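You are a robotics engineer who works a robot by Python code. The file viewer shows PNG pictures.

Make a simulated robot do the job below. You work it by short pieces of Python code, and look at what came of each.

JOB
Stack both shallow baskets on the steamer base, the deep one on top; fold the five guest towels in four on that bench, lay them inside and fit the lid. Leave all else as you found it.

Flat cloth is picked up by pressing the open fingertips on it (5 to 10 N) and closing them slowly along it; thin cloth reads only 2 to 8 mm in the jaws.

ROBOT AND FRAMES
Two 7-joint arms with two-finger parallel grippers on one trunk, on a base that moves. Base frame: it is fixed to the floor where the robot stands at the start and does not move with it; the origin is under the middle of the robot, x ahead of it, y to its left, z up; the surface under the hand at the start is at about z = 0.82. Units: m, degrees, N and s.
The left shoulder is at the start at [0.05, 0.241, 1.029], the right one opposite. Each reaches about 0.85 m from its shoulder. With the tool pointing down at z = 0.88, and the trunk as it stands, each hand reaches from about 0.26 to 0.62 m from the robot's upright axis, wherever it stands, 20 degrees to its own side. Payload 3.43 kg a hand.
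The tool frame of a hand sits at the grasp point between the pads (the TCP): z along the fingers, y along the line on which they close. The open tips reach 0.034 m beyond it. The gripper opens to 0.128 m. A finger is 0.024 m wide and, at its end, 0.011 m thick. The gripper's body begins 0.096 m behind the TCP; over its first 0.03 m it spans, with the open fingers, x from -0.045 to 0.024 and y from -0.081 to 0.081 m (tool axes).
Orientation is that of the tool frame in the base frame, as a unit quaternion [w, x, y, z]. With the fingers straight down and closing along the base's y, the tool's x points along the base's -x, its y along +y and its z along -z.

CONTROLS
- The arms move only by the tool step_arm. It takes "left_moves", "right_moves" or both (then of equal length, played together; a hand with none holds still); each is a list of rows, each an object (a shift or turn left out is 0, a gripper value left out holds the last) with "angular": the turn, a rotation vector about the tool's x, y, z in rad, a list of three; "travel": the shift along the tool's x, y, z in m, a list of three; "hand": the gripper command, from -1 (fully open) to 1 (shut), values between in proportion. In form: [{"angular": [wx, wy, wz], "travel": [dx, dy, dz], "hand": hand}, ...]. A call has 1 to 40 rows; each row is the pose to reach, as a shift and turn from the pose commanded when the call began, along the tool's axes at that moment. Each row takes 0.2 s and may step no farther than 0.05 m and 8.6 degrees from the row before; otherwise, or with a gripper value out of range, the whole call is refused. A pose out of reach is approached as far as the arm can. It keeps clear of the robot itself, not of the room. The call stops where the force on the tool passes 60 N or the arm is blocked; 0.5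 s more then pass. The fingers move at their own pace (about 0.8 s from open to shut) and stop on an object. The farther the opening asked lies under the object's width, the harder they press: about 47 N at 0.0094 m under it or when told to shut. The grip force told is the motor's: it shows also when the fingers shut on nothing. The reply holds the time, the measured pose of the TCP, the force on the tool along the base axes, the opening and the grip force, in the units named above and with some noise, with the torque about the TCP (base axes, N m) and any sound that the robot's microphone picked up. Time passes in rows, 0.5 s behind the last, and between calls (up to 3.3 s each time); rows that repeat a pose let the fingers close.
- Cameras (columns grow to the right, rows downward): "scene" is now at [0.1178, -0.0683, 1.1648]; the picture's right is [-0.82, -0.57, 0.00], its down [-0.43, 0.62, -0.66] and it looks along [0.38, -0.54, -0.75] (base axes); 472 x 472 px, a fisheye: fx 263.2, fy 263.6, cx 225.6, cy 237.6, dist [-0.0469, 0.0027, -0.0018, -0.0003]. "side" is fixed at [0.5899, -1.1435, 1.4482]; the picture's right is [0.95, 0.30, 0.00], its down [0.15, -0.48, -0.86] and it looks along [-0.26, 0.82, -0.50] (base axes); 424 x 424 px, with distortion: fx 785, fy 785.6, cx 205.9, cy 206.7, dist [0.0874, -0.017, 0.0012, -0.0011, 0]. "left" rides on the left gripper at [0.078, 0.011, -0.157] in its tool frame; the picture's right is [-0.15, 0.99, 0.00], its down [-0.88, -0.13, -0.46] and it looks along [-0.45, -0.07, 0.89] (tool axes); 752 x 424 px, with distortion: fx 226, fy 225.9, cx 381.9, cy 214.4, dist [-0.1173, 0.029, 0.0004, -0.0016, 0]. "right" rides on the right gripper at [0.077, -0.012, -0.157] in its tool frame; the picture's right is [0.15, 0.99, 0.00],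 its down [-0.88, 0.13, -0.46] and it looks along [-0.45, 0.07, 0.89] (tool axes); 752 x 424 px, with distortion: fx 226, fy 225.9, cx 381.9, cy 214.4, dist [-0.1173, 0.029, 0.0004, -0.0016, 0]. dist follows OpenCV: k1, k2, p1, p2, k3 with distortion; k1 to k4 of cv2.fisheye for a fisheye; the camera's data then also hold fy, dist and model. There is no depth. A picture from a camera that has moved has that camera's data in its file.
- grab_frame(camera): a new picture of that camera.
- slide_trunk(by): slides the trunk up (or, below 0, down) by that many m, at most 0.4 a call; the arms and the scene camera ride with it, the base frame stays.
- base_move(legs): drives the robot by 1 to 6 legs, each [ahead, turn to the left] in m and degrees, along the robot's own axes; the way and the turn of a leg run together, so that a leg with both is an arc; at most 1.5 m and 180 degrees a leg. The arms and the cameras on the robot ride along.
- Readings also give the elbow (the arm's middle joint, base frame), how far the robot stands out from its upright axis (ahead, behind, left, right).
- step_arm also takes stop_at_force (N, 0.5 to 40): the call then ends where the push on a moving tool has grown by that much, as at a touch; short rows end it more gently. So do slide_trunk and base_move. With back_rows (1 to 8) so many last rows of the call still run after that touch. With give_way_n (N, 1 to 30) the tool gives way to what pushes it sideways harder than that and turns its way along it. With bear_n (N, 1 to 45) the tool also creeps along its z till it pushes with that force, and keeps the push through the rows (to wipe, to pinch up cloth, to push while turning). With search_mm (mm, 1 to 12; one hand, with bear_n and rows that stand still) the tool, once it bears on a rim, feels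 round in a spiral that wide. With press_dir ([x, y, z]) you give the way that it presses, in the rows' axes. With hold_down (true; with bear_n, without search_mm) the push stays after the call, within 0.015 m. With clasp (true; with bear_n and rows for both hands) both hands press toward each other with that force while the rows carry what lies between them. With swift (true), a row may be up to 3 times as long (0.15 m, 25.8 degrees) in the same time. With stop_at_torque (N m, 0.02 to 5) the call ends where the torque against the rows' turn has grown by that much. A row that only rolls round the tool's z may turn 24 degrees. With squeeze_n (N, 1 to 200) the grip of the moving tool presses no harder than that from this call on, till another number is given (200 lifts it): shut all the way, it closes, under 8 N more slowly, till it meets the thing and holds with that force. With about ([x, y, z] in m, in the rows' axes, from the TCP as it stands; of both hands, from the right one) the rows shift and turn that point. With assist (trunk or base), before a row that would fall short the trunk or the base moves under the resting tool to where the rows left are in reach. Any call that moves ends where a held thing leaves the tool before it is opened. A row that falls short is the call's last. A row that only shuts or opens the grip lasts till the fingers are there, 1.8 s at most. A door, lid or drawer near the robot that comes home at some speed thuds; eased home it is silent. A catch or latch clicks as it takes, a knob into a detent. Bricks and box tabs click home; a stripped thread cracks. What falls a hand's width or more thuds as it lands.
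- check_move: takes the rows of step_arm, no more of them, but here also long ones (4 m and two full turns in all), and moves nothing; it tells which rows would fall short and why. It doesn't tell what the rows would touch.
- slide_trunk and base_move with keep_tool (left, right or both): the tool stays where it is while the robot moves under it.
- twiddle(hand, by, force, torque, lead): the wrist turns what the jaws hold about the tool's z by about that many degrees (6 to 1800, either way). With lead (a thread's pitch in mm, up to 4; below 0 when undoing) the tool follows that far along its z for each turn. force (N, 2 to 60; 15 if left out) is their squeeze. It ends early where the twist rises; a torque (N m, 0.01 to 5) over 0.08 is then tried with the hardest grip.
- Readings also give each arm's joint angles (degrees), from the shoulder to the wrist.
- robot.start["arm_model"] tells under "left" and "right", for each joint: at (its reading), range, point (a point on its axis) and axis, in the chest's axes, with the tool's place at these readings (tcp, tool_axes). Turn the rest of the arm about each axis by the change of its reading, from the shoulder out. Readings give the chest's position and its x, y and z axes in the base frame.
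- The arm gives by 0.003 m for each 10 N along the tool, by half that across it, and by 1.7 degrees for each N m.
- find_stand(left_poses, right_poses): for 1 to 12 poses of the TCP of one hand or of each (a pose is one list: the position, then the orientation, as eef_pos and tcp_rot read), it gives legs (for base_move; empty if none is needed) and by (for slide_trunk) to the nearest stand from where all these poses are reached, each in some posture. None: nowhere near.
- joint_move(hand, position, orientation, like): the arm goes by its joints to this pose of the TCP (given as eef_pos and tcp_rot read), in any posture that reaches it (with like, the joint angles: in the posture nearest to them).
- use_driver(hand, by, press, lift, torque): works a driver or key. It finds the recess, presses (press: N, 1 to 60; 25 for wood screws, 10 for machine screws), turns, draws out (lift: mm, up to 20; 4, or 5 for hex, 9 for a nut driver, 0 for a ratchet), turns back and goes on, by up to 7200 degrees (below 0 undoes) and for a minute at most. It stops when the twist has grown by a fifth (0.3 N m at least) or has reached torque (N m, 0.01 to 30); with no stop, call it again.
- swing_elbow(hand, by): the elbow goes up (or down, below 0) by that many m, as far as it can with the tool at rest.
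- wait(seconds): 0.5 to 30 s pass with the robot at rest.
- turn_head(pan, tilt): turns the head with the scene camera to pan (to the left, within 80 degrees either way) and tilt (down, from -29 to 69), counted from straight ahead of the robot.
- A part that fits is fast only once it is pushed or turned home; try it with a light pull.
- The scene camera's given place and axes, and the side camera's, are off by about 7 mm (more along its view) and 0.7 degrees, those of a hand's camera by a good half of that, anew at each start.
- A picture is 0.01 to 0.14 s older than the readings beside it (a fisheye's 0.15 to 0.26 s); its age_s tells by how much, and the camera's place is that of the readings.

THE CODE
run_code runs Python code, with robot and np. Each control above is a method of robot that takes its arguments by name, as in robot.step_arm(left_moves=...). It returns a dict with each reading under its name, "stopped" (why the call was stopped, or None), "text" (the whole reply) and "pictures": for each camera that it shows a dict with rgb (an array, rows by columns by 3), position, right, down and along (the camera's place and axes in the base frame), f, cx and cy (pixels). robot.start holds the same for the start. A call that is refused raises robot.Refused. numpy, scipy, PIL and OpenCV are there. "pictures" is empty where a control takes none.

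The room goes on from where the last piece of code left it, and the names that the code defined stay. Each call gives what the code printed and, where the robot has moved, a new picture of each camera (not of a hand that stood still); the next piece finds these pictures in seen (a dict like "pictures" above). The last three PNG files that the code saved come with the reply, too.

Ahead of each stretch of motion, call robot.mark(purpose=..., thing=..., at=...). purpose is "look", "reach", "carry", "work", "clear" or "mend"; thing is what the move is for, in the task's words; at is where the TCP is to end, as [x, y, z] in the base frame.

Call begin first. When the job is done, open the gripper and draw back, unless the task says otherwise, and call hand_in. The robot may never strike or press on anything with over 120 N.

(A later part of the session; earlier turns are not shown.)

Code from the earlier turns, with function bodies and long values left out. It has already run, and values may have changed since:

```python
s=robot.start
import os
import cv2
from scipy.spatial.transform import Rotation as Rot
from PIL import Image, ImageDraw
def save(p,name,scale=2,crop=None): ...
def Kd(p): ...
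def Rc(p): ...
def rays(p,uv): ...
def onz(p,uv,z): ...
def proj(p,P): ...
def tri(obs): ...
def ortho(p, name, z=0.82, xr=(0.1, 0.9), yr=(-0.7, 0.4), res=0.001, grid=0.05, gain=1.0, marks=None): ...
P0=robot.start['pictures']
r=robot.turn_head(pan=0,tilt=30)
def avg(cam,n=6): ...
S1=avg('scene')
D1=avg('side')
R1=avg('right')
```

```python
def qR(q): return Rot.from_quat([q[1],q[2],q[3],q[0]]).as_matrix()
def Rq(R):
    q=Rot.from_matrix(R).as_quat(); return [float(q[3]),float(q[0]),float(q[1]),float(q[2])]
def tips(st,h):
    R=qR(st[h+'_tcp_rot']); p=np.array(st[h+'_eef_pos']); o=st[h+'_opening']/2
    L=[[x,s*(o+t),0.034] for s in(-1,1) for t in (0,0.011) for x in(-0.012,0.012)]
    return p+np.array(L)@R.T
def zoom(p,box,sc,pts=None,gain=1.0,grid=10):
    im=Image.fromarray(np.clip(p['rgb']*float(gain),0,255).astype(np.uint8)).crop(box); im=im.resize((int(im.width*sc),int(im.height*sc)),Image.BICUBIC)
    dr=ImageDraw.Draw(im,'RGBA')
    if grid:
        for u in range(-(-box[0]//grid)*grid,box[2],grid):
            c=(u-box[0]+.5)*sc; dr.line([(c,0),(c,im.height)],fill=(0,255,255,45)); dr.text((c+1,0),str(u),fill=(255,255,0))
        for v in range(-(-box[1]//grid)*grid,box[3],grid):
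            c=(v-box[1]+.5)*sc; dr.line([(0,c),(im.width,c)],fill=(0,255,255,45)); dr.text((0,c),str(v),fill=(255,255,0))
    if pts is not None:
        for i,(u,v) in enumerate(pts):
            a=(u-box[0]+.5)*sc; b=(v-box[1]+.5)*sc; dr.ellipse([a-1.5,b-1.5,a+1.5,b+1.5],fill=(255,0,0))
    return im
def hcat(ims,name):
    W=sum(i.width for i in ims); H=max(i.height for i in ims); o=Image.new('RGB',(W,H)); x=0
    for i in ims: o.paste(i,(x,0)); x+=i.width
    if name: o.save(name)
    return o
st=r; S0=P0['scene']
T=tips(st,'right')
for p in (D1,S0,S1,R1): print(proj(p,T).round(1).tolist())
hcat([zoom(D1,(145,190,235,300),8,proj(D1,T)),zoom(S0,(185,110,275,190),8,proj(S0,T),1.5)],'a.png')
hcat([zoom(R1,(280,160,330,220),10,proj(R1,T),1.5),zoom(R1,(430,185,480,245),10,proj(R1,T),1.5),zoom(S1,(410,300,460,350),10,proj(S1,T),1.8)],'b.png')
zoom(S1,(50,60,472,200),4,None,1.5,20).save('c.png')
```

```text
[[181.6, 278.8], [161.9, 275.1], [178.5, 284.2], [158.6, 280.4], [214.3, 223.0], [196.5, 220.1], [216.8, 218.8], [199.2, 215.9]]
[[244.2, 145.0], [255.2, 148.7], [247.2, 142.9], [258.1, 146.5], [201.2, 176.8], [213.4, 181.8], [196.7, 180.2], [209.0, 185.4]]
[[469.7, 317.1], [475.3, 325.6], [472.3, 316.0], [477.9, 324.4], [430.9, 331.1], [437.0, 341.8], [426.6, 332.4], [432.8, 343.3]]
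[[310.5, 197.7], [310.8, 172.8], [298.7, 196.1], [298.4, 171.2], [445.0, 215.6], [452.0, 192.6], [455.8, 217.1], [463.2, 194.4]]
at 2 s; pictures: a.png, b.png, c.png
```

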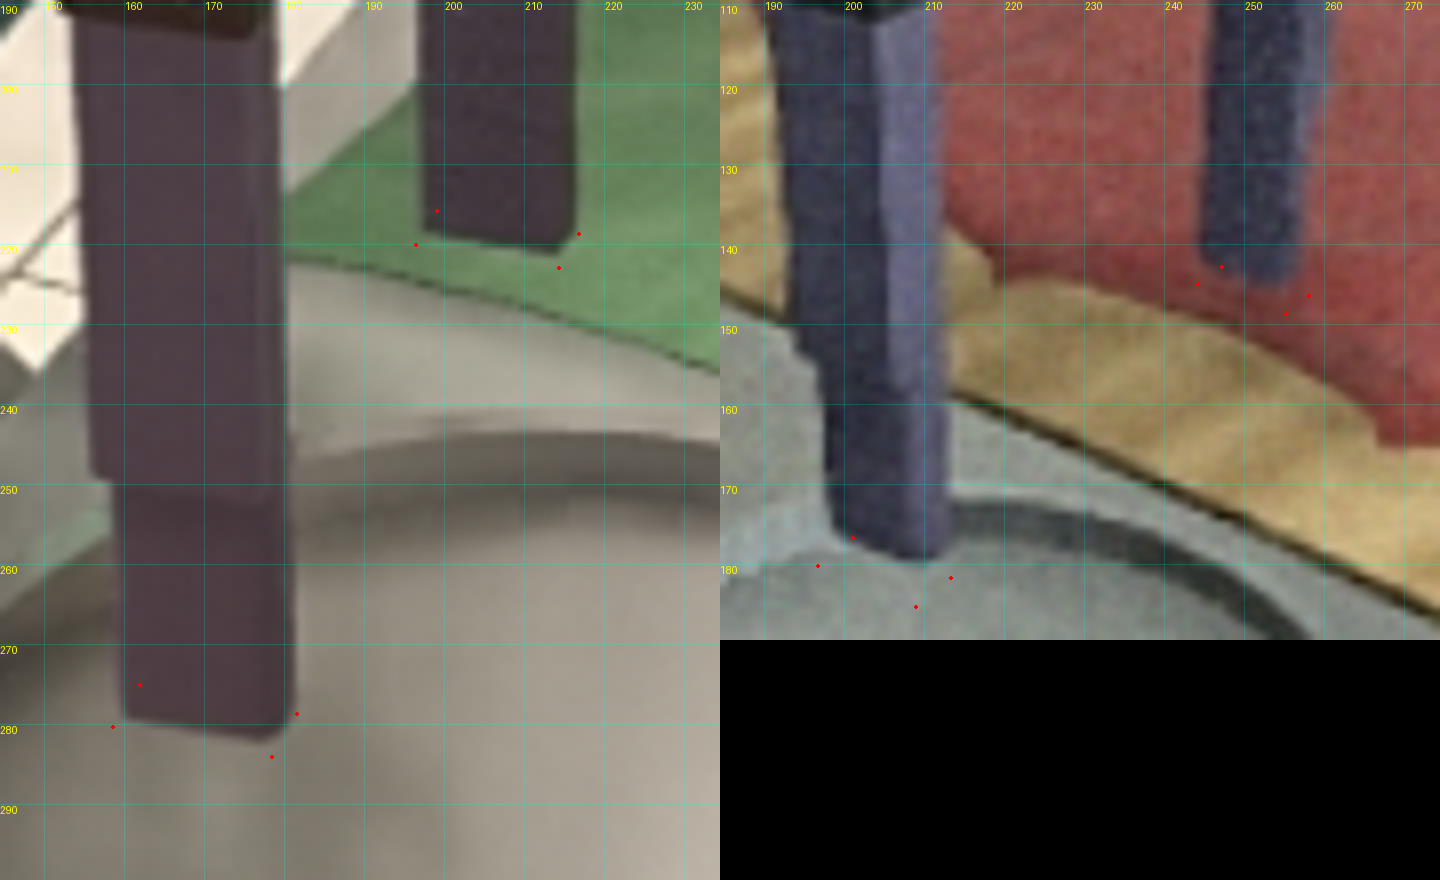

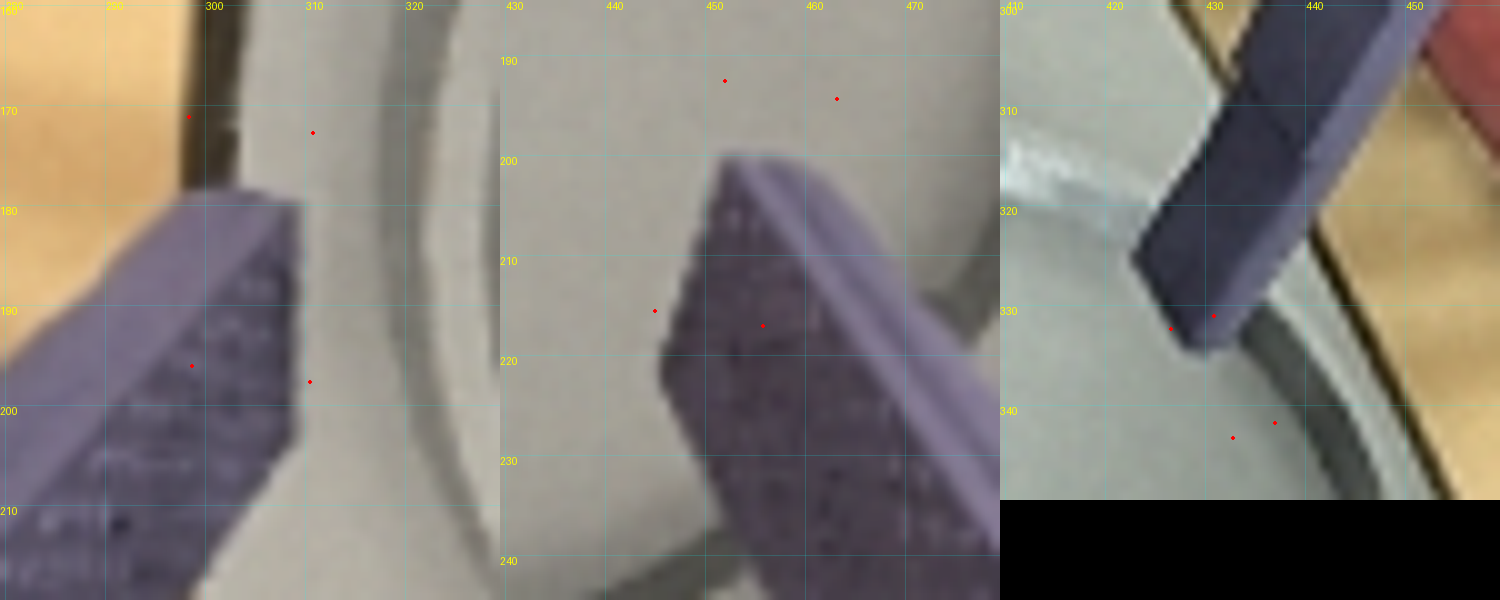

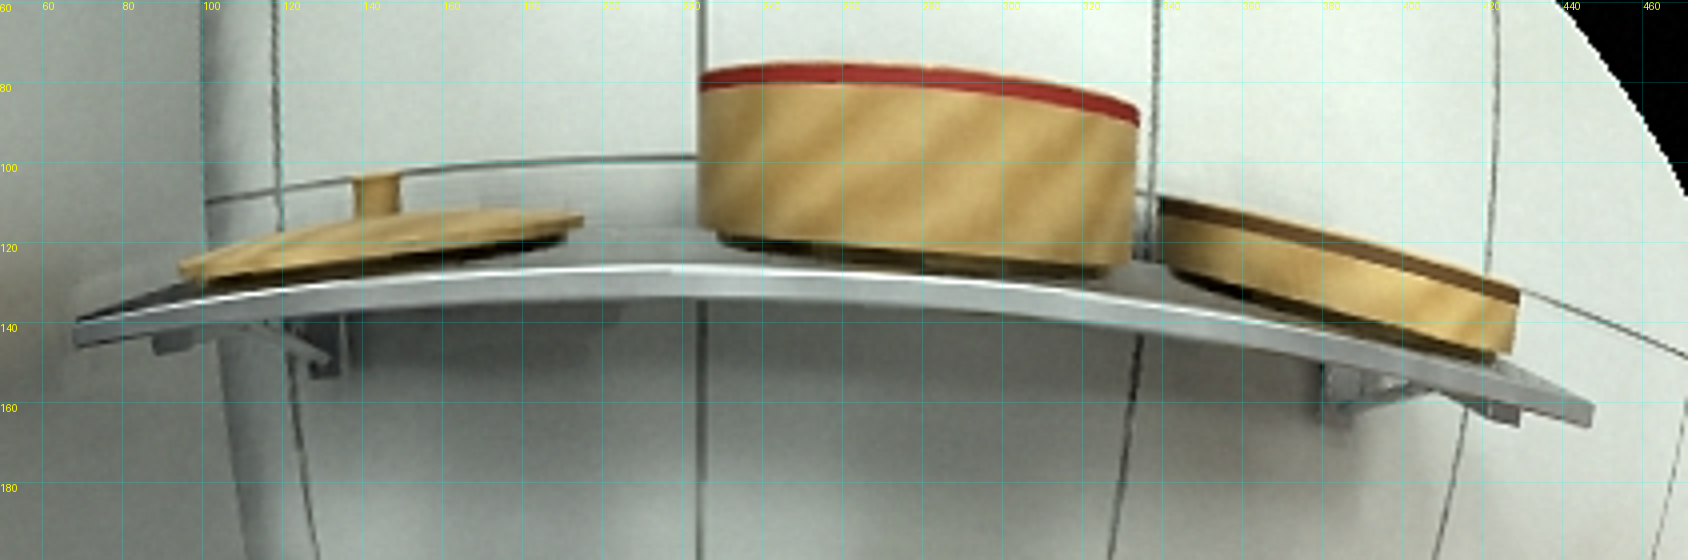

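```python
from scipy.optimize import least_squares
CAL={c:np.zeros(6) for c in('scene','side','left','right')}
def corr(p,d):
    R=Rc(p); q=dict(p); q['position']=p['position']+R@d[:3]; R2=R@Rot.from_rotvec(d[3:]).as_matrix()
    q['right'],q['down'],q['along']=R2.T; return q
def fo(p,c,r): return proj(p,[0.95-r*.001,0.5-c*.001,0.82])[0]
def u3(a,b,s=3): return np.array([(a+.5)/s-.5,(b+.5)/s-.5])
KN=[] # (cam,pic,uv,X,sigma)
for cam,p,d in [('side',D1,{2:(178.7,282.7),3:(159.3,279),4:(214,221.5),5:(196.8,218.3)}),('scene',S0,{0:(243.8,142.5),1:(254.7,146),6:(197.6,176),7:(209.2,180.7)}),('scene',S1,{6:(422.3,325.3),7:(428.2,335.3)}),('right',R1,{0:(309.3,203.7),1:(309.7,179.3),4:(445.3,221.7),5:(451.8,199.6)})]:
    for i,uv in d.items(): KN.append((cam,p,np.array(uv),T[i],0.8))
FP={ # name:(onbench,[(cam,pic,uv)])
'pTL':(1,[('scene',S1,fo(S1,168,395)),('side',D1,fo(D1,153,423)),('right',R1,fo(R1,154,403))]),
'pTR':(1,[('scene',S1,fo(S1,422,422)),('side',D1,fo(D1,412,447)),('right',R1,fo(R1,416,433)),('scene',S0,u3(35,935))]),
'pBR':(1,[('scene',S1,fo(S1,395,677)),('side',D1,fo(D1,387,697)),('right',R1,fo(R1,389,688))]),
'pBL':(1,[('scene',S1,fo(S1,142,652)),('side',D1,fo(D1,128,675))]),
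'gTL':(1,[('scene',S1,fo(S1,454,422)),('side',D1,fo(D1,442,445)),('right',R1,fo(R1,448,429)),('scene',S0,u3(62,905))]),
'gTR':(1,[('scene',S1,fo(S1,703,448)),('side',D1,fo(D1,697,468)),('scene',S0,u3(339,675))]),
'gBR':(1,[('scene',S1,fo(S1,676,699)),('right',R1,fo(R1,672,712))]),
'gBL':(1,[('scene',S1,fo(S1,428,675)),('side',D1,fo(D1,421,695)),('right',R1,fo(R1,421,685))]),
'benchFR':(1,[('side',D1,u3(183,1022)),('right',R1,u3(640,78,2))]),
'shelfFR':(0,[('side',D1,u3(1191,410)),('scene',S0,u3(503,96)),('scene',S1,np.array([447.3,160.7]))]),
'neck':(0,[('side',D1,u3(443,1211)),('right',R1,u3(518,311,2))]),
}
ZB=[0.82,0.01]
def BA(show=True):
    cams=list(CAL); names=list(FP)
    X0=[]
    for n in names:
        ob=FP[n][1]
        X0.append(tri([(corr(p,CAL[c]),uv) for c,p,uv in ob])[0] if not FP[n][0] else onz(ob[0][1],[ob[0][2]],0.82)[0])
    x0=np.r_[np.concatenate([CAL[c] for c in cams]),0.82,np.ravel(X0)]
    def res(x):
        D={c:x[6*i:6*i+6] for i,c in enumerate(cams)}; zb=x[24]; X=x[25:].reshape(-1,3); o=[]
        for c in cams:
            k=1 if c in('scene','side') else 0.6
            o+=list(D[c]/(k*np.array([.005,.005,.008,.008,.008,.008])))
        o.append((zb-ZB[0])/ZB[1])
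        for c,p,uv,Xk,s in KN: o+=list((proj(corr(p,D[c]),Xk)[0]-uv)/s)
        for n,Xi in zip(names,X):
            if FP[n][0]: o.append((Xi[2]-zb-(0.002 if n[0] in 'pg' else 0))/0.001)
            for c,p,uv in FP[n][1]: o+=list((proj(corr(p,D[c]),Xi)[0]-uv)/0.7)
        return np.array(o)
    s=least_squares(res,x0,loss='soft_l1',f_scale=2,x_scale=0.01)
    for i,c in enumerate(cams): CAL[c]=s.x[6*i:6*i+6]
    PT=dict(zip(names,s.x[25:].reshape(-1,3)))
    if show:
        for c in cams: print(c,(CAL[c][:3]*1000).round(1),np.degrees(CAL[c][3:]).round(2))
        print('zb',s.x[24],'rms',np.sqrt(np.mean(s.fun**2)))
        for n in names: print(n,PT[n].round(4),[(proj(corr(p,CAL[c]),PT[n])[0]-uv).round(1).tolist() for c,p,uv in FP[n][1]])
        print([(c,(proj(corr(p,CAL[c]),Xk)[0]-uv).round(1).tolist()) for c,p,uv,Xk,s_ in KN])
    return PT
PT=BA()
def C(p,c): return corr(p,CAL[c])
```

```text
scene [ -1.3   7.2 -13.3] [-0.38  0.19 -0.06]
side [-0.2 -2.9 -3.9] [-0.28  0.04  0.52]
left [0. 0. 0.] [-0.  0.  0.]
right [ 0.6 -4.9  1. ] [ 0.27 -0.04 -0.17]
zb 0.8174190968940795 rms 0.4840524223019253
pTL [0.5328 0.3285 0.8202] [[-0.3, 0.6], [0.4, -0.1], [-0.2, -0.3]]
pTR [0.5071 0.0764 0.8196] [[0.3, 0.7], [0.3, -0.0], [0.0, 0.4], [-0.0, 0.2]]
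pBR [0.2561 0.1051 0.819 ] [[0.1, -0.1], [-0.6, 0.1], [0.1, 0.5]]
pBL [0.2814 0.3576 0.8194] [[-0.1, -0.2], [-0.2, 0.2]]
gTL [0.509  0.0453 0.8194] [[-0.0, 0.0], [0.2, 0.5], [0.7, -0.4], [-0.1, -0.5]]
gTR [ 0.484  -0.2036  0.8194] [[0.1, -0.2], [0.1, -0.1], [0.2, 0.3]]
gBR [ 0.2326 -0.1757  0.8199] [[-0.2, 0.3], [-0.2, 0.1]]
gBL [0.2583 0.0722 0.8193] [[-0.0, -0.4], [-0.3, -0.1], [-0.0, -0.1]]
benchFR [ 0.1903 -0.476   0.8165] [[0.4, -0.5], [-0.4, -0.2]]
shelfFR [ 0.5617 -0.4817  1.1462] [[0.1, -0.1], [-0.4, -0.2], [0.5, 0.5]]
neck [ 0.3325 -0.5497  0.8196] [[-0.1, 0.0], [0.0, 0.1]]
[('side', [0.2, 0.1]), ('side', [-0.2, 0.2]), ('side', [0.0, -0.2]), ('side', [-0.6, 0.2]), ('scene', [-0.2, -0.2]), ('scene', [-0.4, -0.1]), ('scene', [0.1, -0.1]), ('scene', [0.3, 0.1]), ('scene', [-0.1, -0.6]), ('scene', [0.1, 0.0]), ('right', [0.4, 0.1]), ('right', [0.3, -0.3]), ('right', [-0.5, 0.3]), ('right', [0.1, -0.4])]
at 2 s; pictures: none, as the robot has not moved
```

```python
s1=C(S1,'scene'); s0=C(S0,'scene'); d1=C(D1,'side'); r1=C(R1,'right')
zoom(D1,(110,230,320,370),7).save('a.png')
hcat([zoom(S1,(310,215,410,295),8,None,1.5),zoom(S0,(65,115,170,195),8,None,1.5)],'b.png')
hcat([zoom(S0,(0,0,180,110),6,None,1.5),zoom(D1,(370,265,424,415),6)],'c.png')
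print(onz(s1,[(68,140),(150,128.5),(225,125.6),(320,132),(447,160.7)],1.146))
```

```text
[[ 6.41268550e-01  3.31876698e-01  1.14600000e+00]
 [ 6.33501882e-01  1.39224973e-01  1.14600000e+00]
 [ 6.26412417e-01  3.53004754e-04  1.14600000e+00]
 [ 6.11591914e-01 -1.71154794e-01  1.14600000e+00]
 [ 5.68263288e-01 -4.85896116e-01  1.14600000e+00]]
at 2 s; pictures: a.png, b.png, c.png
```

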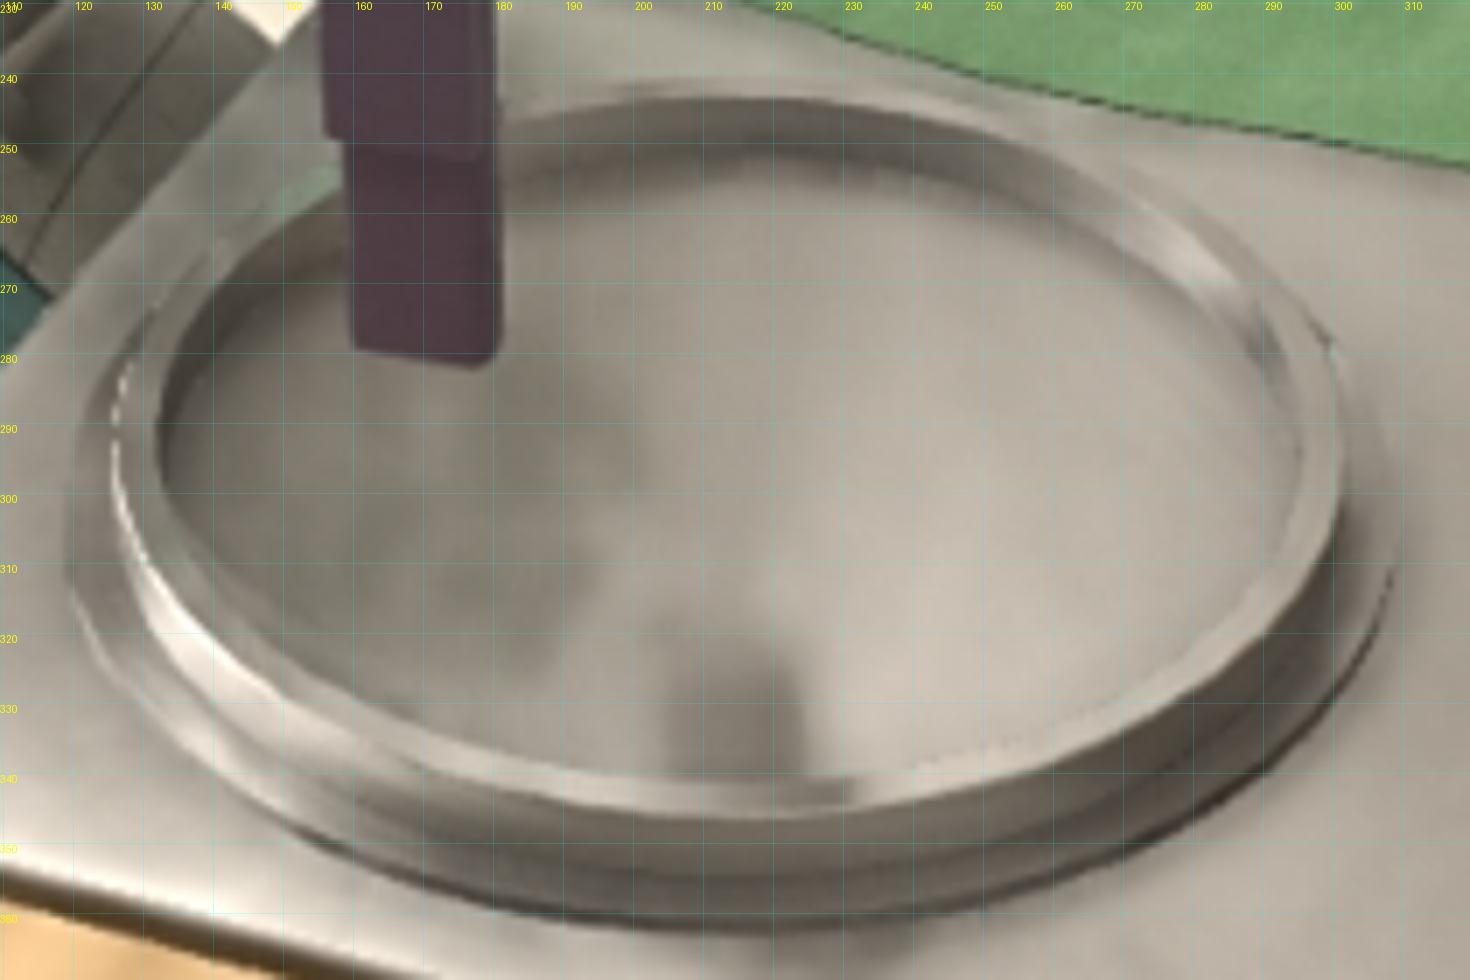

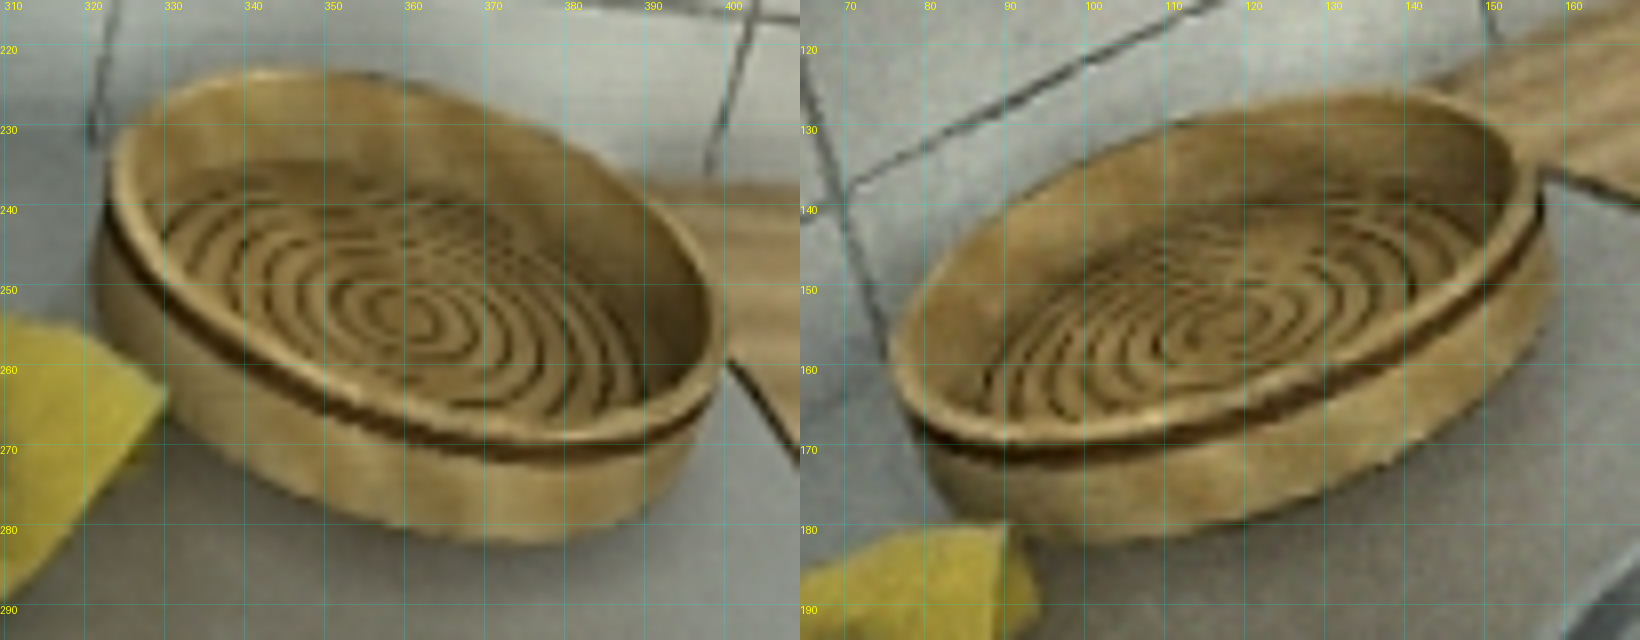

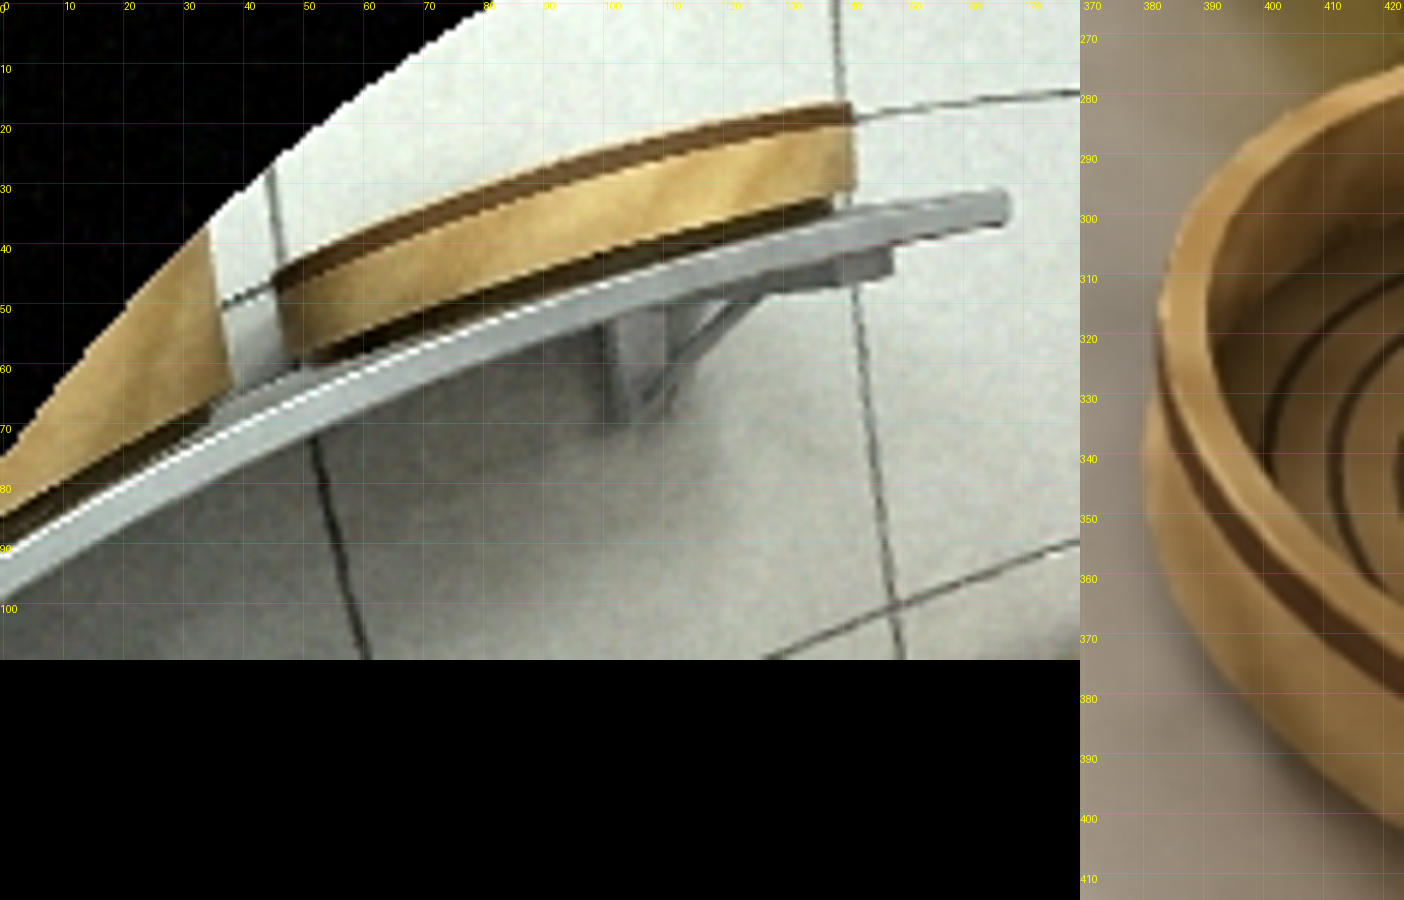

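```python
def circ(c,r,z,n=360):
    a=np.linspace(0,2*np.pi,n,endpoint=False); return np.c_[c[0]+r*np.cos(a),c[1]+r*np.sin(a),np.full(n,z)]
def cdist(p,uv,c,r,z):
    q=proj(p,circ(c,r,z,720)); uv=np.array(uv,float); a=q; b=np.roll(q,-1,0); ab=b-a
    t=np.clip(((uv[:,None]-a)*ab).sum(-1)/np.maximum((ab*ab).sum(-1),1e-12),0,1); d=uv[:,None]-(a+t[...,None]*ab)
    n=np.linalg.norm(d,axis=-1); i=n.argmin(1); k=np.arange(len(uv)); dd=d[k,i]
    return n[k,i]*np.sign(ab[i,0]*dd[:,1]-ab[i,1]*dd[:,0]+1e-12)
def zp(pts,box,sc,x0=0): return [((a-x0)/sc+box[0]-.5,b/sc+box[1]-.5) for a,b in pts]
# base
bo=zp([(113,460),(150,570),(300,705),(500,793),(740,818),(1000,782),(1200,688),(1330,530),(1342,440)],(110,230),7)
bi=zp([(157,440),(190,325),(320,200),(560,115),(740,95),(960,125),(1150,215),(1302,450),(1100,712),(740,782),(500,757)],(110,230),7)
ri=zp([(815,208),(660,365),(983,350),(820,503),(700,265),(930,245),(705,465)],(0,0),2)
ro=zp([(815,191),(645,365),(994,350),(820,514)],(0,0),2)
f=lambda x:np.r_[cdist(d1,bo,x,x[3],x[2]),cdist(d1,bi,x,x[4],x[2]),.5*cdist(r1,ri,x,x[4],x[2]),.5*cdist(r1,ro,x,x[3],x[2])]
s=least_squares(f,[0.345,-0.34,0.835,0.11,0.1],x_scale=.01); print('base',s.x.round(4),s.fun.round(1)); BASE=s.x
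# shallow A
a1=zp([(108,170),(160,100),(300,68),(450,95),(600,160),(700,250),(725,330),(700,395),(560,447),(400,420),(250,350),(150,265)],(310,215),8)
a0=zp([(888,360),(930,270),(1050,180),(1200,115),(1380,88),(1500,120),(1540,180),(1490,265),(1350,350),(1150,425),(1020,442),(920,415)],(65,115),8,800)
ad=zp([(1404,65),(1300,105),(1200,190),(1160,310),(1190,440),(1290,565),(1400,655)],(370,265),6,1080)
adi=zp([(1400,95),(1300,140),(1230,225),(1207,320),(1235,440),(1320,555),(1400,622)],(370,265),6,1080)
ab1=zp([(95,290),(170,420),(330,510),(500,543),(620,522),(680,470)],(310,215),8)
ab0=zp([(950,490),(1100,545),(1250,520),(1400,460),(1520,350)],(65,115),8,800)
abd=zp([(1143,470),(1175,600),(1280,735),(1400,830)],(370,265),6,1080)
f=lambda x:np.r_[cdist(s1,a1,x,x[3],x[2]),cdist(s0,a0,x,x[3],x[2]),cdist(d1,ad,x,x[3],x[2]),cdist(d1,adi,x,x[4],x[2]),cdist(s1,ab1,x,x[3],x[5]),cdist(s0,ab0,x,x[3],x[5]),cdist(d1,abd,x,x[3],x[5])]
s=least_squares(f,[0.68,-0.36,0.86,0.11,0.1,0.826],x_scale=.01); print('A',s.x.round(4),s.fun.round(1)); BA_=s.x
def azim(p,uv):
    v=rays(p,uv); return np.degrees(np.arctan2(v[:,1],v[:,0])), np.degrees(np.arcsin(v[:,2]))
def fromedges(p,l,r_,R):
    az,el=azim(p,[l,r_]); half=np.radians(abs(az[0]-az[1])/2); d=R/np.sin(half); m=np.radians(az.mean())
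    c=p['position'][:2]+d*np.array([np.cos(m),np.sin(m)]); dt=d*np.cos(half)
    return c.round(4), (p['position'][2]+dt*np.tan(np.radians(el))).round(4)
R_=0.11
print('deep',fromedges(s1,(224.2,77.8),(334.3,86.5),R_),fromedges(s1,(224.2,116),(333,123.5),R_))
print('B',fromedges(s1,(339,108.7),(429.3,131.7),R_),fromedges(s1,(339.3,122.5),(427.3,147.5),R_))
print('B s0',fromedges(s0,(45,45),(141.3,16.5),R_),fromedges(s0,(47.5,59),(142,31),R_))
print('lid',fromedges(s1,(94,125.5),(195.3,113.5),R_),azim(s1,[(137.5,103.7),(149.3,102.7),(138.3,113),(149.3,112)]),s1['position'])
```

```text
base [ 0.3473 -0.3431  0.8335  0.115   0.107 ] [ 0.3 -0.2 -1.   0.2  0.   0.3  0.4  0.4 -0.1  0.2  0.5  0.6  0.1  0.8
  0.7 -0.4  0.4  1.  -0.7 -0.2 -0.5  0.2 -0.3 -2.5 -0.1 -1.  -1.   0.
  0.9 -0.5 -1.8]
A [ 0.6819 -0.3686  0.8654  0.115   0.1072  0.8269] [ 0.5  0.   0.4 -0.   0.1  0.  -0.7 -0.3  1.   0.8  0.4  0.2 -0.   0.3
 -0.1  0.2  0.3 -0.3  0.1 -0.1 -1.1 -0.5 -0.2 -0.4  0.4  0.6  0.4  0.
  0.4 -0.2  0.3  0.1  0.7 -0.7 -1.  -0.1  0.6  0.9 -0.4  0.7  0.4  0.2
  0.  -0.2 -1.9 -0.1  0.3  0.8 -0.6 -0.4 -0.2 -0.4 -0.1]
deep (array([ 0.6895, -0.108 ]), array([1.241 , 1.2405])) (array([ 0.6859, -0.1081]), array([1.16  , 1.1634]))
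B (array([ 0.669 , -0.3527]), array([1.1959, 1.1962])) (array([ 0.6746, -0.3585]), array([1.1631, 1.1593]))
B s0 (array([ 0.6693, -0.3588]), array([1.1954, 1.1954])) (array([ 0.6724, -0.3602]), array([1.1583, 1.1571]))
lid (array([0.707 , 0.1721]), array([1.1656, 1.1645])) (array([18.41256099, 15.89725831, 18.33503217, 15.97759972]), array([ 0.22624262,  0.13590401, -1.86319719, -1.93815989])) [0.15242578 0.00119767 1.19514831]
at 2 s; pictures: none, as the robot has not moved
```

```python
robot.mark(purpose="look",thing="room for the left arm beside the bench",at=[0.2954,0.1686,0.6315])
st=robot.turn_head(pan=45,tilt=35)
S2=avg('scene'); s2=C(S2,'scene')
zoom(S2,(0,0,472,472),3,None,1.4,20).save('a.png')
L1=avg('left')
zoom(L1,(0,0,752,424),2,proj(L1,tips(st,'left')),1.3,40).save('b.png')
print(robot.check_move(left_moves=[{"travel":[0,0,-0.1]}]))
```

```text
{'stopped': None, 'text': 'left hand would fall short: row 1 (row 1: joint 4 at its end (1 is at the shoulder); short by 0.079 m and 0.0 degrees; no clear posture reaches the last pose from here; it does with the base -0.1 m ahead and 0.0 to the left and the trunk moved by 0.15; with assist the robot looks for a place from which the rows are in reach)', 'left hand would fall short': 'row 1 (row 1: joint 4 at its end (1 is at the shoulder); short by 0.079 m and 0.0 degrees; no clear posture reaches the last pose from here; it does with the base -0.1 m ahead and 0.0 to the left and the trunk moved by 0.15; with assist the robot looks for a place from which the rows are in reach)', 'pictures': {}}
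at 3 s; pictures: scene, side, a.png, b.png
```

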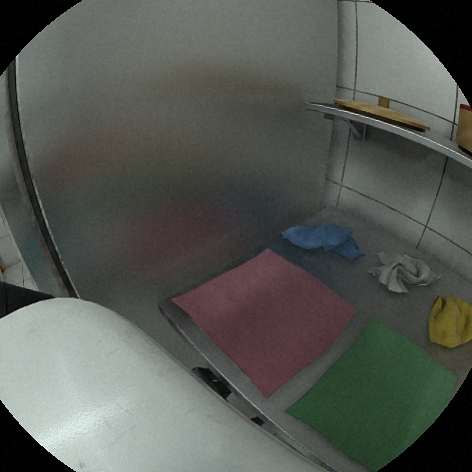

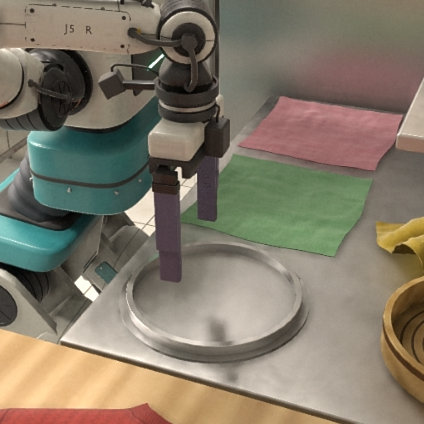

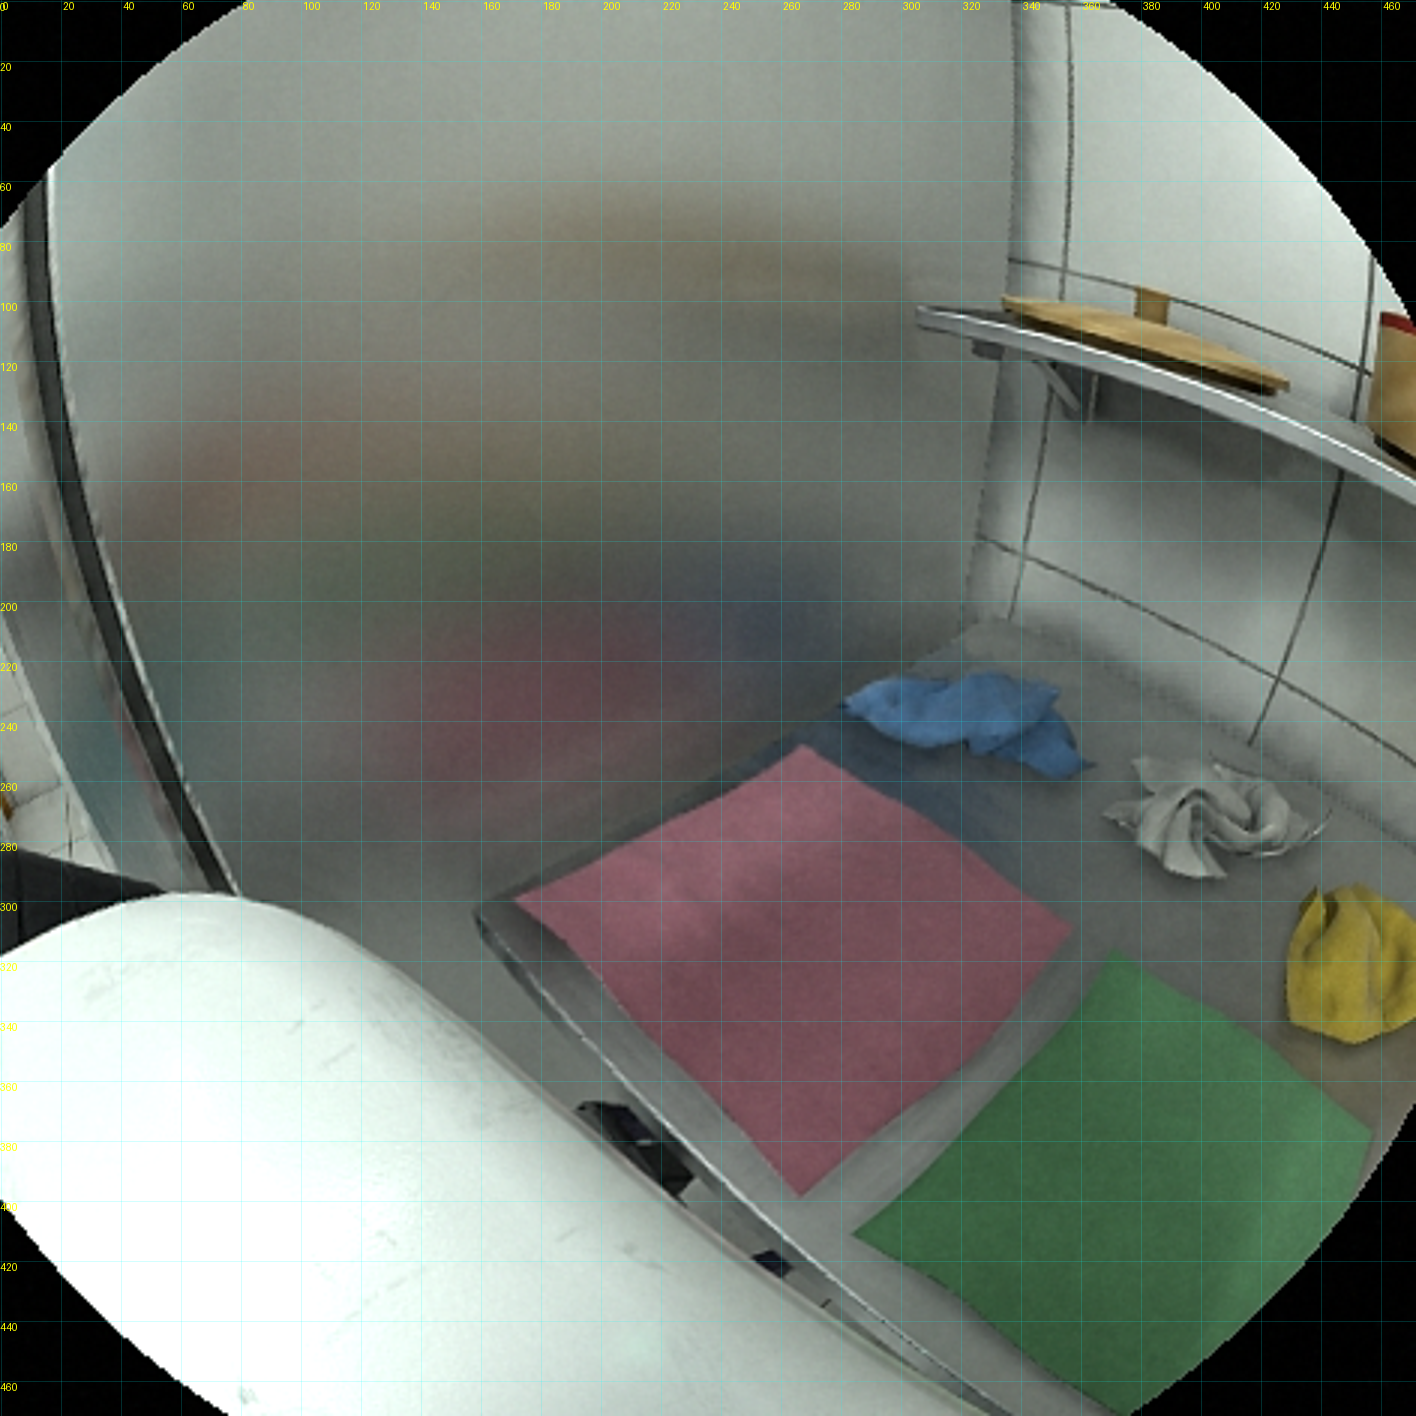

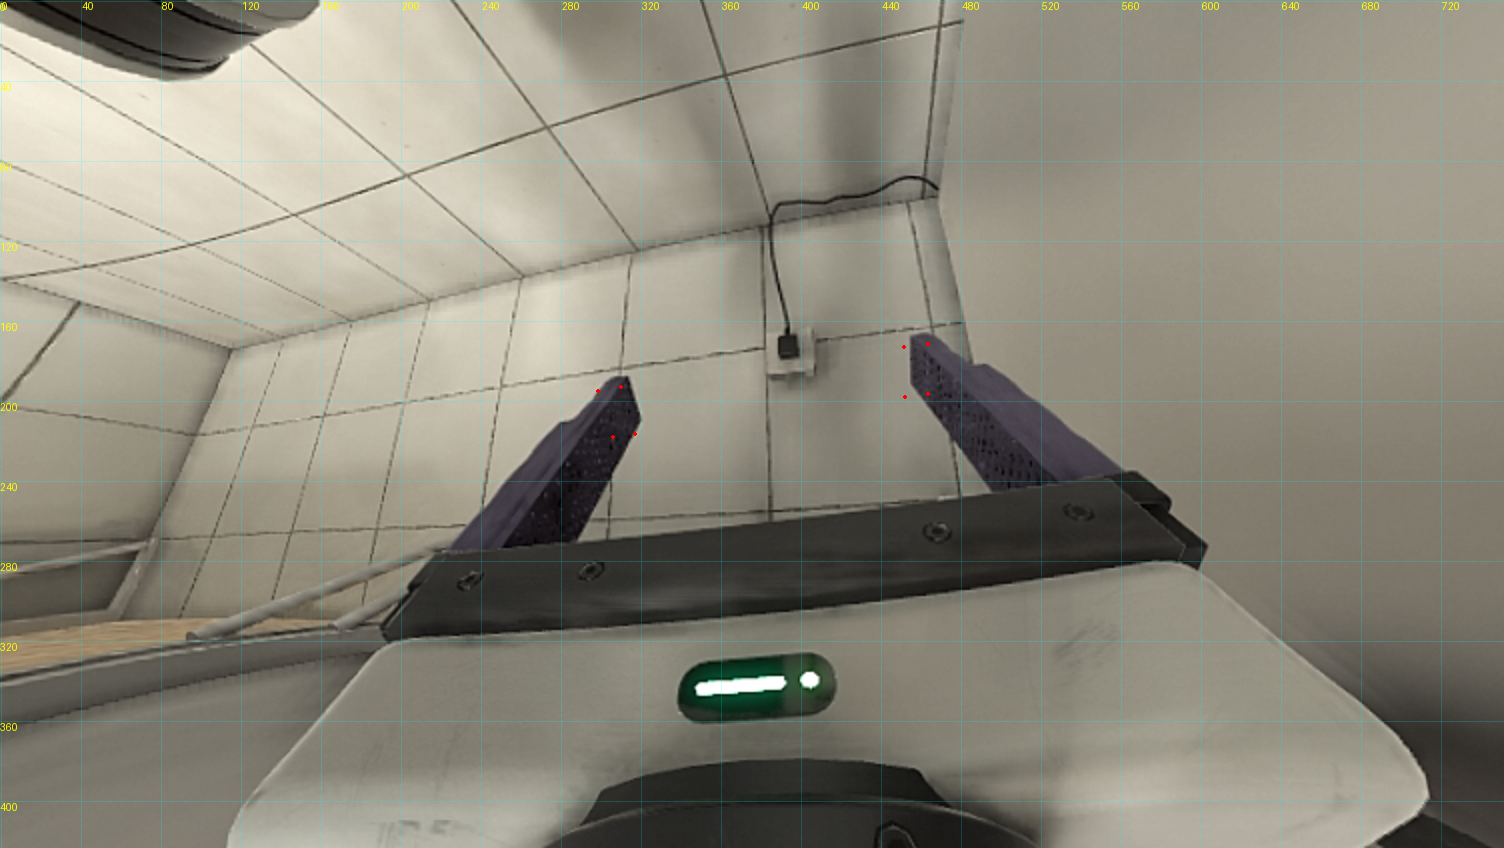

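```python
TL=tips(st,'left')
for i,uv in {0:(319.7,209.3),1:(313.6,187.7),4:(455.2,191.3),5:(454.8,167.2)}.items(): KN.append(('left',L1,np.array(uv),TL[i],0.8))
for n,uv in {'pTL':(803,743),'pTR':(1072,928),'pBR':(799,1197),'pBL':(513,899),'gTL':(1113,949),'gTR':(1373,1132),'gBL':(851,1233)}.items(): FP[n][1].append(('scene',S2,u3(*uv)))
FP['shelfFL']=(0,[('scene',S2,u3(918,308)),('scene',S1,np.array([68,139.6]))])
FP['benchFL']=(1,[('scene',S2,u3(475,906)),('scene',S1,u3(67,1160))])
FP['knobTop']=(0,[('scene',S2,u3(1152,290)),('scene',S1,np.array([143.4,103]))])
FP['wallT']=(0,[('scene',S2,u3(1066,270)),('scene',S1,u3(358,320))])
PT=BA()
s1=C(S1,'scene'); s0=C(S0,'scene'); d1=C(D1,'side'); r1=C(R1,'right'); s2=C(S2,'scene'); l1=C(L1,'left')
print(onz(s2,[u3(985,620),u3(1250,745),u3(1015,620)],0.8174))
for uv in [u3(35,300),u3(75,500),u3(225,885),u3(2,610),u3(115,865),u3(1013,100),u3(975,560)]: print(azim(s2,[uv]),s2['position'])
print(azim(d1,[u3(655,100),u3(655,240)]),d1['position'])
print(onz(l1,[u3(940,195,2),u3(963,22,2)],0.0))
```

```text
scene [ -0.2   7.4 -13.2] [-0.36  0.08 -0.12]
side [ 0.5 -3.3 -3.8] [-0.3  -0.    0.48]
left [-2.7  5.2  0. ] [-0.14 -0.08 -0.01]
right [ 0.6 -5.   1. ] [ 0.24 -0.04 -0.21]
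zb 0.8176606170827754 rms 0.5853678159371506
pTL [0.5323 0.3273 0.8208] [[-0.0, 0.4], [0.5, -0.1], [-0.3, -0.1], [-0.6, 0.5]]
pTR [0.5066 0.0764 0.8197] [[0.1, 0.8], [0.3, -0.1], [0.1, 0.3], [0.0, 0.0], [0.1, 0.0]]
pBR [0.2559 0.1041 0.8194] [[0.1, -0.2], [-0.6, 0.1], [0.1, 0.5], [-0.1, 0.0]]
pBL [0.2807 0.356  0.8197] [[0.1, -0.2], [-0.3, 0.3], [-0.1, -0.2]]
gTL [0.5085 0.0449 0.8197] [[0.0, 0.1], [0.2, 0.5], [0.7, -0.4], [0.1, -0.9], [-0.3, -0.1]]
gTR [ 0.4838 -0.2039  0.8197] [[0.3, -0.1], [0.1, -0.1], [0.4, 0.0], [-0.6, -0.2]]
gBR [ 0.2327 -0.1763  0.8202] [[-0.2, 0.5], [-0.3, 0.2]]
gBL [0.2578 0.0716 0.8193] [[-0.2, -0.1], [-0.4, -0.1], [0.0, -0.4], [0.5, -0.4]]
benchFR [ 0.1905 -0.4761  0.8166] [[0.4, -0.6], [-0.4, -0.2]]
shelfFR [ 0.5616 -0.4812  1.1462] [[0.1, -0.1], [-0.5, -0.2], [0.7, 0.5]]
neck [ 0.3327 -0.5497  0.8197] [[-0.1, 0.0], [0.1, 0.1]]
shelfFL [0.6373 0.3293 1.1463] [[0.0, -0.4], [0.1, 0.4]]
benchFL [0.2623 0.3675 0.8175] [[1.5, -0.4], [-1.4, 1.2]]
knobTop [0.7367 0.1818 1.197 ] [[0.0, -0.2], [0.0, 0.2]]
wallT [0.8544 0.2909 1.1974] [[0.0, -0.3], [0.1, 0.3]]
[('side', [0.2, 0.1]), ('side', [-0.3, 0.2]), ('side', [0.1, -0.2]), ('side', [-0.5, 0.2]), ('scene', [-0.2, -0.2]), ('scene', [-0.4, -0.2]), ('scene', [-0.1, -0.2]), ('scene', [0.2, 0.0]), ('scene', [-0.2, -0.3]), ('scene', [0.1, 0.3]), ('right', [0.4, 0.1]), ('right', [0.3, -0.3]), ('right', [-0.5, 0.3]), ('right', [0.1, -0.4]), ('left', [0.5, 1.0]), ('left', [-0.4, -0.8]), ('left', [-0.2, 0.6]), ('left', [-0.1, -0.4])]
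[[ 8.49721907e-01  3.18987232e-01  8.17400000e-01]
 [ 8.53384693e-01 -1.15416303e-04  8.17400000e-01]
 [ 8.78491115e-01  2.94456984e-01  8.17400000e-01]]
(array([90.86535648]), array([3.97813541])) [0.12624678 0.05659101 1.1881114 ]
(array([90.43997609]), array([-10.74083175])) [0.12624678 0.05659101 1.1881114 ]
(array([90.1550015]), array([-39.69021344])) [0.12624678 0.05659101 1.1881114 ]
(array([98.34740249]), array([-15.33356779])) [0.12624678 0.05659101 1.1881114 ]
(array([98.56949636]), array([-34.51309722])) [0.12624678 0.05659101 1.1881114 ]
(array([22.02455234]), array([12.78712953])) [0.12624678 0.05659101 1.1881114 ]
(array([21.64202705]), array([-21.68621681])) [0.12624678 0.05659101 1.1881114 ]
(array([106.50937928, 106.50694069]), array([-18.11198522, -21.3683236 ])) [ 0.59085914 -1.14489367  1.45297811]
[[0.87746205 0.36427071 0.        ]
 [0.56118703 0.3863449  0.        ]]
at 3 s; pictures: none, as the robot has not moved
```

```python
AM=robot.start['arm_model']
def rod(a,t):
    a=np.array(a)/np.linalg.norm(a); K=np.array([[0,-a[2],a[1]],[a[2],0,-a[0]],[-a[1],a[0],0]]); return np.eye(3)+np.sin(t)*K+(1-np.cos(t))*K@K
def fk(h,q):
    m=AM[h]; R=np.eye(3); t=np.zeros(3); pts=[]; ax=[]
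    for i in range(7):
        p=np.array(m['point'][i]); a=np.array(m['axis'][i]); pts.append(R@p+t); ax.append(R@a)
        Ri=rod(a,np.radians(q[i]-m['at'][i])); t=t+R@(p-Ri@p); R=R@Ri
    return R@np.array(m['tcp'])+t, R@np.array(m['tool_axes']).T, np.array(pts), np.array(ax)
def swivel(h,pts):
    S,E,W=pts[1],pts[3],pts[5]; n=(W-S)/np.linalg.norm(W-S); e=E-S; e=e-n*(e@n)
    d=np.array([0,0,-1.]); d=d-n*(d@n); d/=np.linalg.norm(d); o=np.cross(n,d)*(1 if h=='left' else -1)
    return np.degrees(np.arctan2(e@o,e@d))
def ik(h,p,R,sw,q0):
    def f(q):
        a,Ra,pts,_=fk(h,q); return np.r_[(a-p)*10,Rot.from_matrix(Ra@R.T).as_rotvec(),np.radians((swivel(h,pts)-sw+180)%360-180)*.3]
    s=least_squares(f,q0,method='lm',max_nfev=400); q=s.x; rg=np.array(AM[h]['range'])
    return q,np.abs(s.fun).max(),np.minimum(q-rg[:,0],rg[:,1]-q).min()
def TR(yaw=0,pitch=0,roll=0):
    # fingers down, closing along y at yaw 0; pitch>0 leans the tips toward -tool x (ahead), about the closing axis; roll about tool x
    R0=np.diag([-1.,1,-1]); return Rot.from_euler('z',yaw,degrees=True).as_matrix()@R0@Rot.from_euler('y',-pitch,degrees=True).as_matrix()@Rot.from_euler('x',roll,degrees=True).as_matrix()
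print(TR(0,30).round(2))
for h in('left','right'): print(swivel(h,fk(h,AM[h]['at'])[2]))
def scan(h,p,R,chest,sws=(0,20,35,50,65,80,100,120)):
    out=[]; q0=np.array([20,50,0,90,60,-60,0.])
    for sw in sws:
        best=None
        for qq in (q0,np.array([10,30,0,100,0,-80,0.]),np.array([10,90,0,100,100,-80,0.]),np.array([10,90,0,100,-100,-80,0.])):
            q,e,mg=ik(h,np.array(p)-chest,R,sw,qq); q=(q+180)%360-180; rg=np.array(AM[h]['range']); mg=np.minimum(q-rg[:,0],rg[:,1]-q).min()
            if e<1e-3 and (best is None or mg>best[1]): best=(q,mg)
            if best is not None and best[1]>0: break
        if best is None: out.append('%d:--'%sw); continue
        q0=best[0]; E=fk(h,q0)[2][3]+chest
        out.append('%d:m%d j6 %d E(%.2f,%.2f,%.2f)'%(sw,best[1],q0[5],*E))
    return out
for cz in(1.03,1.13,1.22):
  for p in([0.28,0.06,0.85],[0.4,0.06,0.97],[0.5,0.05,0.85]):
    print(cz,p,scan('left',p,TR(0,0),np.array([-0.05,-0.04,cz]),(0,30,45,60,80)))
```

```text
[[-0.87  0.    0.5 ]
 [ 0.    1.    0.  ]
 [-0.5   0.   -0.87]]
-3.282272129668459
116.89803468804458
1.03 [0.28, 0.06, 0.85] ['0:m-49 j6 -164 E(0.19,0.11,0.80)', '30:m-32 j6 -147 E(0.24,0.22,0.84)', '45:m-19 j6 -134 E(0.26,0.28,0.88)', '60:m-6 j6 -121 E(0.27,0.32,0.93)', '80:m11 j6 -103 E(0.27,0.35,1.02)']
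1.03 [0.4, 0.06, 0.97] ['0:m-43 j6 -158 E(0.28,0.10,0.93)', '30:m-32 j6 -147 E(0.30,0.20,0.96)', '45:m-22 j6 -137 E(0.30,0.24,0.99)', '60:m-11 j6 -126 E(0.30,0.28,1.03)', '80:m2 j6 -112 E(0.28,0.31,1.09)']
1.03 [0.5, 0.05, 0.85] ['0:m-16 j6 -131 E(0.27,0.12,0.90)', '30:m-10 j6 -125 E(0.29,0.19,0.92)', '45:m-4 j6 -119 E(0.30,0.23,0.95)', '60:m3 j6 -111 E(0.30,0.25,0.98)', '80:m14 j6 -100 E(0.30,0.27,1.03)']
1.13 [0.28, 0.06, 0.85] ['0:m-31 j6 -146 E(0.12,0.14,0.85)', '30:m-20 j6 -135 E(0.18,0.26,0.88)', '45:m-9 j6 -124 E(0.21,0.30,0.92)', '60:m2 j6 -112 E(0.23,0.34,0.98)', '80:m18 j6 -95 E(0.26,0.36,1.06)']
1.13 [0.4, 0.06, 0.97] ['0:m-35 j6 -150 E(0.24,0.12,0.96)', '30:m-24 j6 -139 E(0.27,0.22,0.98)', '45:m-15 j6 -130 E(0.28,0.26,1.02)', '60:m-4 j6 -119 E(0.29,0.30,1.06)', '80:m10 j6 -104 E(0.28,0.33,1.13)']
1.13 [0.5, 0.05, 0.85] ['0:m-5 j6 -120 E(0.24,0.13,0.95)', '30:m0 j6 -115 E(0.27,0.20,0.97)', '45:m5 j6 -109 E(0.28,0.23,1.00)', '60:m12 j6 -102 E(0.29,0.26,1.03)', '80:m23 j6 -91 E(0.30,0.27,1.08)']
1.22 [0.28, 0.06, 0.85] ['0:m-13 j6 -128 E(0.06,0.17,0.92)', '30:m-5 j6 -120 E(0.13,0.28,0.95)', '45:m2 j6 -112 E(0.17,0.32,0.98)', '60:m12 j6 -102 E(0.20,0.35,1.03)', '80:m24 j6 -87 E(0.24,0.36,1.11)']
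1.22 [0.4, 0.06, 0.97] ['0:m-23 j6 -138 E(0.20,0.13,0.99)', '30:m-15 j6 -130 E(0.24,0.23,1.02)', '45:m-6 j6 -121 E(0.25,0.28,1.06)', '60:m3 j6 -111 E(0.27,0.31,1.10)', '80:m18 j6 -96 E(0.28,0.33,1.17)']
1.22 [0.5, 0.05, 0.85] ['0:m6 j6 -108 E(0.22,0.13,1.01)', '30:m11 j6 -103 E(0.25,0.20,1.03)', '45:m15 j6 -99 E(0.26,0.23,1.05)', '60:m22 j6 -92 E(0.27,0.25,1.08)', '80:m31 j6 -83 E(0.29,0.26,1.13)']
at 3 s; pictures: none, as the robot has not moved
```

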